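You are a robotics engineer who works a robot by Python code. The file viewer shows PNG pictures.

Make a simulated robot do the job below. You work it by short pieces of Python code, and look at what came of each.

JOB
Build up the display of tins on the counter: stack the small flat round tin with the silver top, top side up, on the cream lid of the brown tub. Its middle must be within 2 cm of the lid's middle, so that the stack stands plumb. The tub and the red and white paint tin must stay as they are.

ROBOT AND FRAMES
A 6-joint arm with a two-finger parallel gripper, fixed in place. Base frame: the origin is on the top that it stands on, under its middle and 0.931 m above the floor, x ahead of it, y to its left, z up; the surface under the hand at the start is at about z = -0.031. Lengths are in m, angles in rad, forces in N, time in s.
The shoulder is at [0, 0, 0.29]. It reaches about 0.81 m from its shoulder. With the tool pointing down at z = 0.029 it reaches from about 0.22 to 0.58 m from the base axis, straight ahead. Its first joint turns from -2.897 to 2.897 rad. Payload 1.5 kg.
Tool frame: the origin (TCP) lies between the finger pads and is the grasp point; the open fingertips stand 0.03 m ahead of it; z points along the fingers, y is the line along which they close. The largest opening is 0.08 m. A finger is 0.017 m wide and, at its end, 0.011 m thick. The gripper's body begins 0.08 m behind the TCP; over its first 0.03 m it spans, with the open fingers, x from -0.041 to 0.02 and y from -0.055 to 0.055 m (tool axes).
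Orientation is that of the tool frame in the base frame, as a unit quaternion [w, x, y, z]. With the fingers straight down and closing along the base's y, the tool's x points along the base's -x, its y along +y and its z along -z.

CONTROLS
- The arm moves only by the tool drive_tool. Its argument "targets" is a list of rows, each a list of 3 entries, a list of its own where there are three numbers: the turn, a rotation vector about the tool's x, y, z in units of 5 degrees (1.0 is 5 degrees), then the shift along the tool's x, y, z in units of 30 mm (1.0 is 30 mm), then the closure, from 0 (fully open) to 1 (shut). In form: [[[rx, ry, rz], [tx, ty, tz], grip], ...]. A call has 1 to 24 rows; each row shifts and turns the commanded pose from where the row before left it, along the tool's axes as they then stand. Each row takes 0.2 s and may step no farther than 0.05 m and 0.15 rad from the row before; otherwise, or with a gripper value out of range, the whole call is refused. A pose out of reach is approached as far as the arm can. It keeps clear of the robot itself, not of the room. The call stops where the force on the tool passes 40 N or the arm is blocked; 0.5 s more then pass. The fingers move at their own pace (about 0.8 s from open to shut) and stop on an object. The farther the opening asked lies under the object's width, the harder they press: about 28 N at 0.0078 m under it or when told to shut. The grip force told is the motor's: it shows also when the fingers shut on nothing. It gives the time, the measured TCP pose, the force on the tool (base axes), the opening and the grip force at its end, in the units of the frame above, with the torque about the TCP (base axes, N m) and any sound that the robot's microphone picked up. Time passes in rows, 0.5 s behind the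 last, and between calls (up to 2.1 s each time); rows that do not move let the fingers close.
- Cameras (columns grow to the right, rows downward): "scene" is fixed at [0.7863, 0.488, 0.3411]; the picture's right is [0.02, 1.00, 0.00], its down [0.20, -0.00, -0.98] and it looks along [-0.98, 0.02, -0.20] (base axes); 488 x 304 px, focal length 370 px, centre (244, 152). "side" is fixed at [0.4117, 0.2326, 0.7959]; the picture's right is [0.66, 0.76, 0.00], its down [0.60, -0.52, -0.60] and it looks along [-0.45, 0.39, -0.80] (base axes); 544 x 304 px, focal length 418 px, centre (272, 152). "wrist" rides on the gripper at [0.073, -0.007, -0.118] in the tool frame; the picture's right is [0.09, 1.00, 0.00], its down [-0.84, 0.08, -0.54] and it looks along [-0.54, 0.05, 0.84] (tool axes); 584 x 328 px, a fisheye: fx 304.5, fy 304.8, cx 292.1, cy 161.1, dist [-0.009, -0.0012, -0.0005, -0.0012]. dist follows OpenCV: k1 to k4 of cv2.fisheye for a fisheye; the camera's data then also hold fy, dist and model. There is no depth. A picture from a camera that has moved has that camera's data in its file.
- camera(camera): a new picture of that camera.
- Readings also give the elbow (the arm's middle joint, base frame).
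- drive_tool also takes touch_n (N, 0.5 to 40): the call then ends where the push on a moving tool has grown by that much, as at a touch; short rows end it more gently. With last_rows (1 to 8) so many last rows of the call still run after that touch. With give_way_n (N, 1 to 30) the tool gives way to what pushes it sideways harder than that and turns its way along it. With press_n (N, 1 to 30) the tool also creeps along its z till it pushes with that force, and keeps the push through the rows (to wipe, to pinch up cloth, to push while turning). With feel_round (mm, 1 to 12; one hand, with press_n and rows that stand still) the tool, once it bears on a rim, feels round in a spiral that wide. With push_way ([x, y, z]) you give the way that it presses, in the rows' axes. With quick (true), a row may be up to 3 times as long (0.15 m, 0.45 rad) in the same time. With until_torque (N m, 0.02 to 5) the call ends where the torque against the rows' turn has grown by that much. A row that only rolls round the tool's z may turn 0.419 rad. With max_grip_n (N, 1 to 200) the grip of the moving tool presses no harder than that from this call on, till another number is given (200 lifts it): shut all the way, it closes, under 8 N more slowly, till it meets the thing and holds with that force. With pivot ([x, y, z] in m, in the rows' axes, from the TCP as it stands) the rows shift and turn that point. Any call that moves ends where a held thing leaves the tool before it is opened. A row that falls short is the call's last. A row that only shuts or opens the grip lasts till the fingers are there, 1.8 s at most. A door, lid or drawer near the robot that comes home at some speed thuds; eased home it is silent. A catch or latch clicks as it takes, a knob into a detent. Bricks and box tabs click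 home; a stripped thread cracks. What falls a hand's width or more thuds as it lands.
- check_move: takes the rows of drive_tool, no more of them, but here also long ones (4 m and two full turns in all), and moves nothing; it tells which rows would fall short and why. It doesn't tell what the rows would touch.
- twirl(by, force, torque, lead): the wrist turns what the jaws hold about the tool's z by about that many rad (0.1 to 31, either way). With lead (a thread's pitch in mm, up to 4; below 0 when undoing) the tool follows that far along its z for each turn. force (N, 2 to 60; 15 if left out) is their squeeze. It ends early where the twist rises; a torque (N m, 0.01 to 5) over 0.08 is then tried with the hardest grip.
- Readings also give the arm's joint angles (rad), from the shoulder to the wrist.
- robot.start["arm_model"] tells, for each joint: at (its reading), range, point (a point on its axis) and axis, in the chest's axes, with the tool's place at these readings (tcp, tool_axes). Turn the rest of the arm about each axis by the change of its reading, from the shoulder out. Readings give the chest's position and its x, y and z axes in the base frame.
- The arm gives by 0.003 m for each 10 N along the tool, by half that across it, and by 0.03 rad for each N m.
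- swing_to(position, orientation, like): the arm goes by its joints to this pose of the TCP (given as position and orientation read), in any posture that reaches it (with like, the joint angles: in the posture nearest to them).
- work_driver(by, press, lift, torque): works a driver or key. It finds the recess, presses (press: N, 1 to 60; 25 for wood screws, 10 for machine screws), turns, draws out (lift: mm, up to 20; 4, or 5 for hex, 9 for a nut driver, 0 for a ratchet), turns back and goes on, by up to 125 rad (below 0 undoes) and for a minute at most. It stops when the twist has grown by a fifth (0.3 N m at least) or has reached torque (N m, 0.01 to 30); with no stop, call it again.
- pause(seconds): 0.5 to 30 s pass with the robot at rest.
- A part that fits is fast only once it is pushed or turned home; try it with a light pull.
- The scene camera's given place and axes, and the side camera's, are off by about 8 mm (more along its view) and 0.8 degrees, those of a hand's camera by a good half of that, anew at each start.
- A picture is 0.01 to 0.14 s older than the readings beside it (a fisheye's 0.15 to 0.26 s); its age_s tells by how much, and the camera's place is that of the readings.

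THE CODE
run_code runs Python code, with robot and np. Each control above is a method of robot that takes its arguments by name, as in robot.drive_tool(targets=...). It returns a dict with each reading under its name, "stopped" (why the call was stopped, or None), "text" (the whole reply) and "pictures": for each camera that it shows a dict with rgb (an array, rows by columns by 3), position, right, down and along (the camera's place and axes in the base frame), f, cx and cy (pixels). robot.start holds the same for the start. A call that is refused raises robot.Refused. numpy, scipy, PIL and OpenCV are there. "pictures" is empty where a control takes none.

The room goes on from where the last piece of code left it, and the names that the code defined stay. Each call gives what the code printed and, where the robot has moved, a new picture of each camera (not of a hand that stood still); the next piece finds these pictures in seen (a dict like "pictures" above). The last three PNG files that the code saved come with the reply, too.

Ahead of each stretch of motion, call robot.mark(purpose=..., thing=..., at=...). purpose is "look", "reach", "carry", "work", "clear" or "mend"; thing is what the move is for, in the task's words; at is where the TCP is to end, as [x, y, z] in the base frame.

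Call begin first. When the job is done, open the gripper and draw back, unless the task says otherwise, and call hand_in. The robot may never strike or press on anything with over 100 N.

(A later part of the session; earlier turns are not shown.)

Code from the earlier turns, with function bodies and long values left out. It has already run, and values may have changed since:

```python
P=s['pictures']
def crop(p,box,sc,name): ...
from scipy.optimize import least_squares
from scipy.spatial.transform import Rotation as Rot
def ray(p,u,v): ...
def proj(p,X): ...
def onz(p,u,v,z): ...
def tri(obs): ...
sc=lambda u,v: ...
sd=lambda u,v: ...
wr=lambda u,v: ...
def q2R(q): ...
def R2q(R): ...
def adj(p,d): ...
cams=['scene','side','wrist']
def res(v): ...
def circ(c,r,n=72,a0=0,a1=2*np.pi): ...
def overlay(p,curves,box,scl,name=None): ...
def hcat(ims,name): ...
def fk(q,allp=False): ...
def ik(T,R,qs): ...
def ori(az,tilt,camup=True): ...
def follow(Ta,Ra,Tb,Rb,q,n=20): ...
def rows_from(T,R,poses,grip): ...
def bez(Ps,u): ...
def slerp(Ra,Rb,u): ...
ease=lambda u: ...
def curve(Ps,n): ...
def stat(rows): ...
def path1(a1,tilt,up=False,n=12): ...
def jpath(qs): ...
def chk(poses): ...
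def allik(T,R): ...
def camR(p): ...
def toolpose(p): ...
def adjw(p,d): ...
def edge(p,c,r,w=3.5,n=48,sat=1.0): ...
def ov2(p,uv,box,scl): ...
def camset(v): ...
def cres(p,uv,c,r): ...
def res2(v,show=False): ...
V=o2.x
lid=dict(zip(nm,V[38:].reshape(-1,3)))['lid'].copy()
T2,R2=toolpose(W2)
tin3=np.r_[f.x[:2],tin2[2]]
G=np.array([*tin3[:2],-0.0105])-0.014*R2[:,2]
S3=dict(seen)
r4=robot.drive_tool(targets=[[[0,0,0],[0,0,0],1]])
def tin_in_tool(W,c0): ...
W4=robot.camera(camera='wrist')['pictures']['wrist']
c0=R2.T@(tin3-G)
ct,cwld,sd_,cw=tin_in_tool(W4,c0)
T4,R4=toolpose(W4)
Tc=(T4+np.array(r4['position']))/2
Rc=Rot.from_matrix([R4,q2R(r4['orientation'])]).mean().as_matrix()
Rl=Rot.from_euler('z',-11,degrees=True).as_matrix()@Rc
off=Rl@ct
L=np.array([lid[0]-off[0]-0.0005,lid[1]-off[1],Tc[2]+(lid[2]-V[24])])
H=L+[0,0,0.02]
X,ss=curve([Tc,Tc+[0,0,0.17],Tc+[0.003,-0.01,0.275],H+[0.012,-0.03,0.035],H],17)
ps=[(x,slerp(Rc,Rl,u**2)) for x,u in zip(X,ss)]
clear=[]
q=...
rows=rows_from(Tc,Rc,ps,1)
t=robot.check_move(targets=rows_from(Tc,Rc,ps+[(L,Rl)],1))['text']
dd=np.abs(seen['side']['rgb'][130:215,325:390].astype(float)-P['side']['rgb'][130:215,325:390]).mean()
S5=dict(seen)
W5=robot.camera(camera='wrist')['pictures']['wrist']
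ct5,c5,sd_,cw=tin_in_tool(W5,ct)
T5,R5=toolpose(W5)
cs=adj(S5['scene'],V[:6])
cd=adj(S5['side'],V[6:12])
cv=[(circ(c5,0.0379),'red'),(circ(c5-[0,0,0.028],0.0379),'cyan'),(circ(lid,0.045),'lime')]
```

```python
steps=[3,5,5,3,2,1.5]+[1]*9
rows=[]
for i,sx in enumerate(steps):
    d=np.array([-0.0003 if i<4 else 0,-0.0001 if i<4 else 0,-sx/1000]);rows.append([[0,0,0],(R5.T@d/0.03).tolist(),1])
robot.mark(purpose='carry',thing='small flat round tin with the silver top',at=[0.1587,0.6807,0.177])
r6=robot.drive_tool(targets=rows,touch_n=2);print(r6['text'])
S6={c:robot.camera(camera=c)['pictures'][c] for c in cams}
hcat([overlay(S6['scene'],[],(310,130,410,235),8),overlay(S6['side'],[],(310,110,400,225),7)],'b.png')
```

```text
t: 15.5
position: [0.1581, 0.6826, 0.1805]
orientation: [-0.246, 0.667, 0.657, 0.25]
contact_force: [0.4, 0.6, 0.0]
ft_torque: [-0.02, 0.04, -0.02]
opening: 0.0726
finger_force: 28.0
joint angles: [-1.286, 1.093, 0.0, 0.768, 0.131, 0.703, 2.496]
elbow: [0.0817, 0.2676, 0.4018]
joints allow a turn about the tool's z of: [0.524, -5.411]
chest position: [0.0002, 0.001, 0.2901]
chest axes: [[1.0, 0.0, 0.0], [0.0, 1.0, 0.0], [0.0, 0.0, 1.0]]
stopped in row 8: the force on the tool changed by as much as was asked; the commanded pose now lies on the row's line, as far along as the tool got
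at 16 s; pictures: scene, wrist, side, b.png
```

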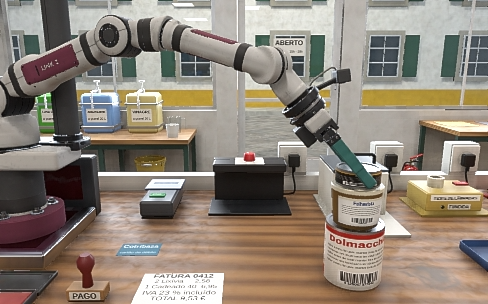

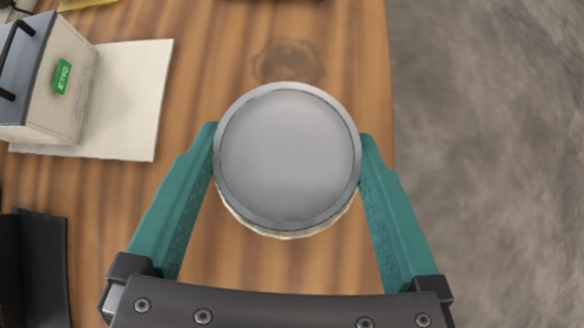

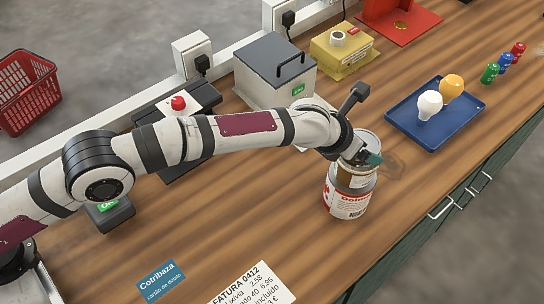

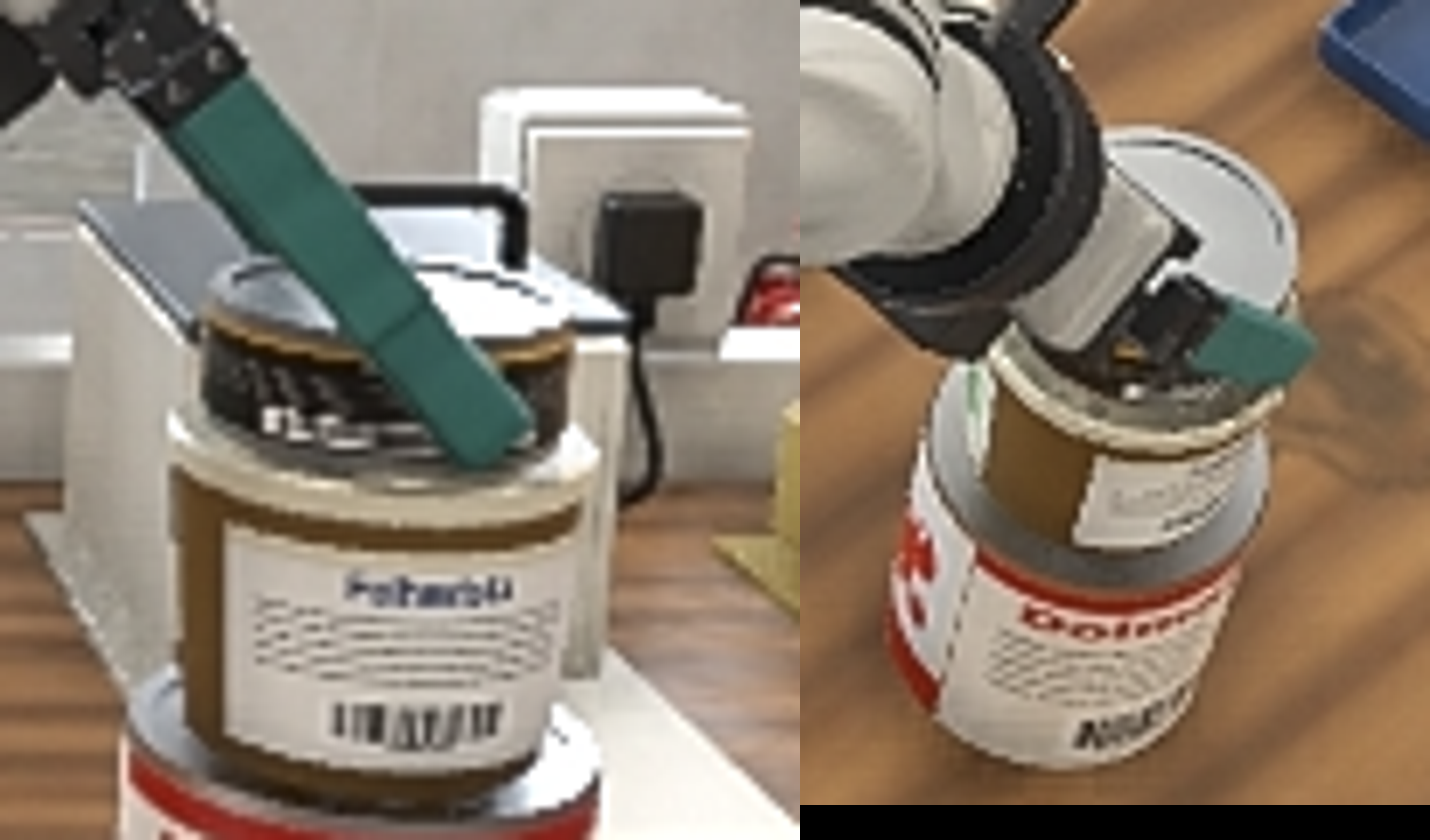

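```python
T6=np.array(r6['position']);R6=q2R(r6['orientation'])
steps=np.array([3,6,9,13,18,22,22,18,10,4])/1000
rows=[[[0,0,0],[0,0,0],0]]+[[[0,0,0],[0,0,-x/0.03],0] for x in steps]
t=robot.check_move(targets=rows)['text'];print(t)
if 'every row' in t:
    robot.mark(purpose='clear',thing='small flat round tin with the silver top',at=(T6-steps.sum()*R6[:,2]).tolist())
    r7=robot.drive_tool(targets=rows);print(r7['text'])
```

```text
every row is in reach
t: 18.4
position: [0.1582, 0.5994, 0.2749]
orientation: [-0.246, 0.667, 0.657, 0.25]
contact_force: [0.0, -0.4, 0.6]
ft_torque: [-0.01, -0.01, -0.02]
opening: 0.0801
finger_force: 0.1
joint angles: [-1.239, 0.646, 0.0, 1.278, 0.225, 0.653, 2.395]
elbow: [0.0686, 0.1923, 0.5132]
joints allow a turn about the tool's z of: [0.524, -5.411]
chest position: [0.0002, 0.001, 0.2901]
chest axes: [[1.0, 0.0, 0.0], [0.0, 1.0, 0.0], [0.0, 0.0, 1.0]]
at 18 s; pictures: scene, wrist, side
```

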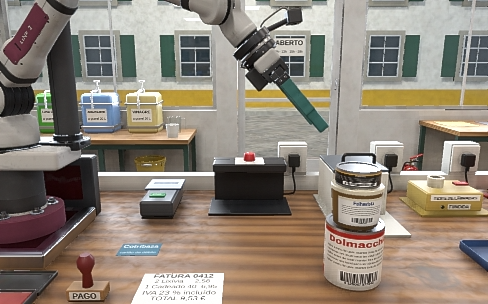

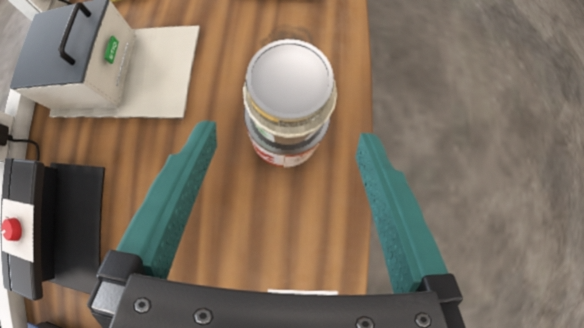

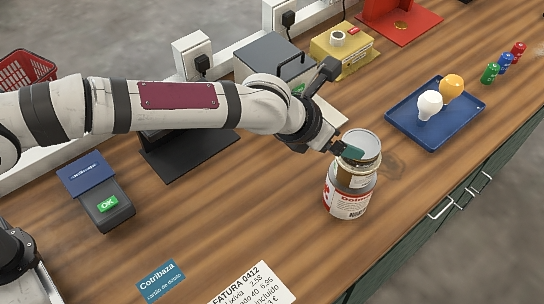

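```python
F={c:robot.camera(camera=c)['pictures'][c] for c in cams}
cs=adj(F['scene'],V[:6]);cd=adj(F['side'],V[6:12]);T7,R7=toolpose(F['wrist'])
_,cf,sd_,cw=tin_in_tool(F['wrist'],R7.T@(lid+[0,0,0.03]-T7));print('tin top',cf,sd_,'lid',lid,'offset mm',1000*np.linalg.norm(cf[:2]-lid[:2]))
cv=[(circ(cf,0.0379),'red'),(circ(lid,0.045),'lime')]
hcat([overlay(cs,cv,(320,145,400,215),8),overlay(cd,cv,(325,115,395,185),8),overlay(cw,cv,(230,25,350,165),4)],'a.png')
hcat([overlay(P['scene'],[],(315,150,395,298),6),overlay(cs,[],(315,150,395,298),6)],'b.png')
```

```text
tin top [0.1592 0.6905 0.1749] 0.6955453551562861 lid [0.1602 0.6912 0.1452] offset mm 1.2094113960721595
at 18 s; pictures: a.png, b.png
```

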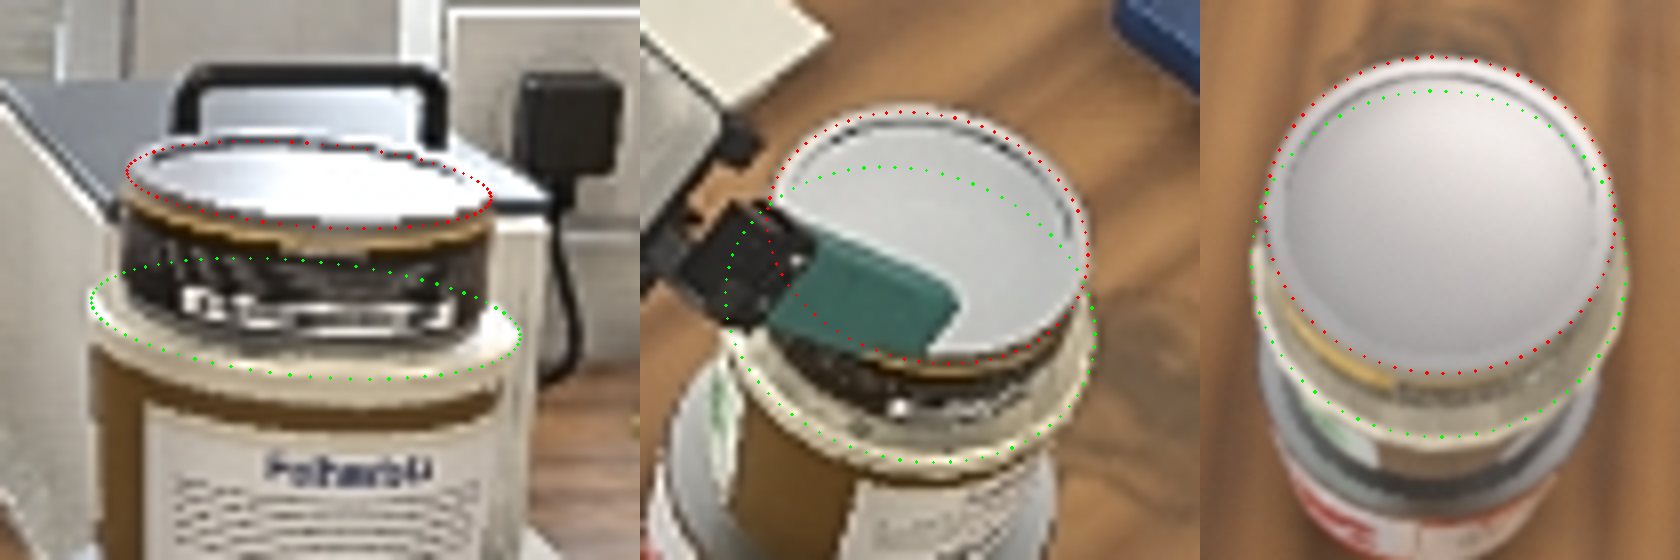

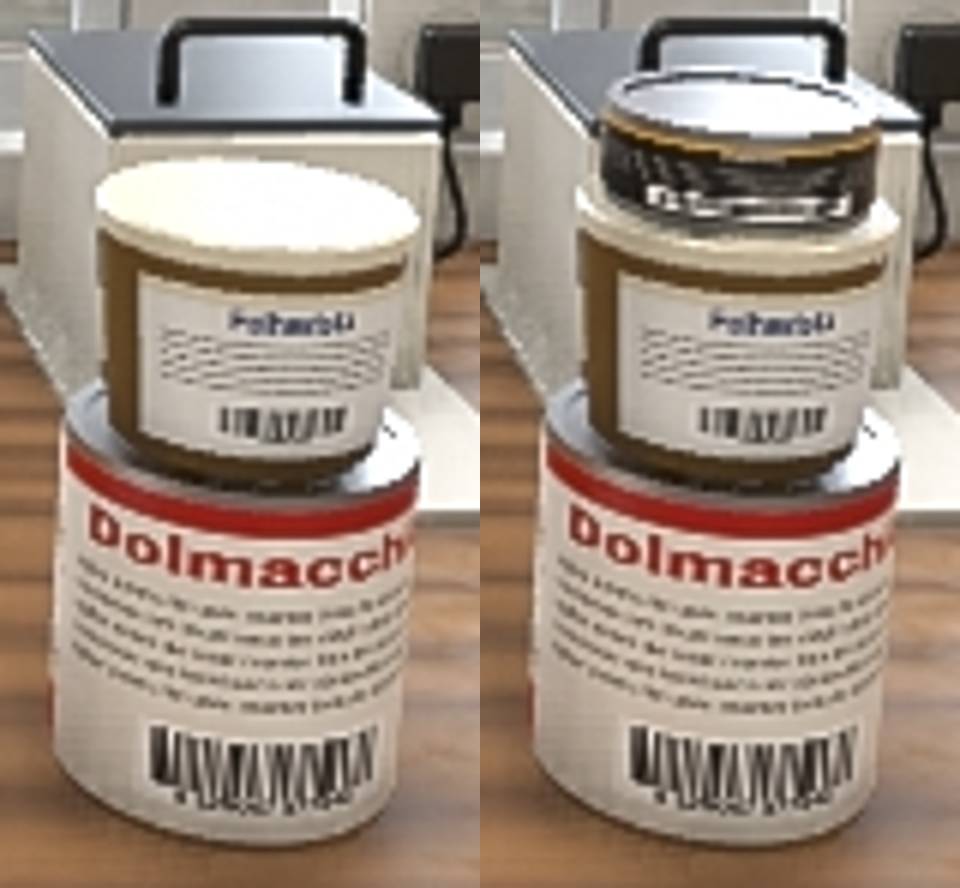

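Request:
hand_in()

```text
Handed in.
```

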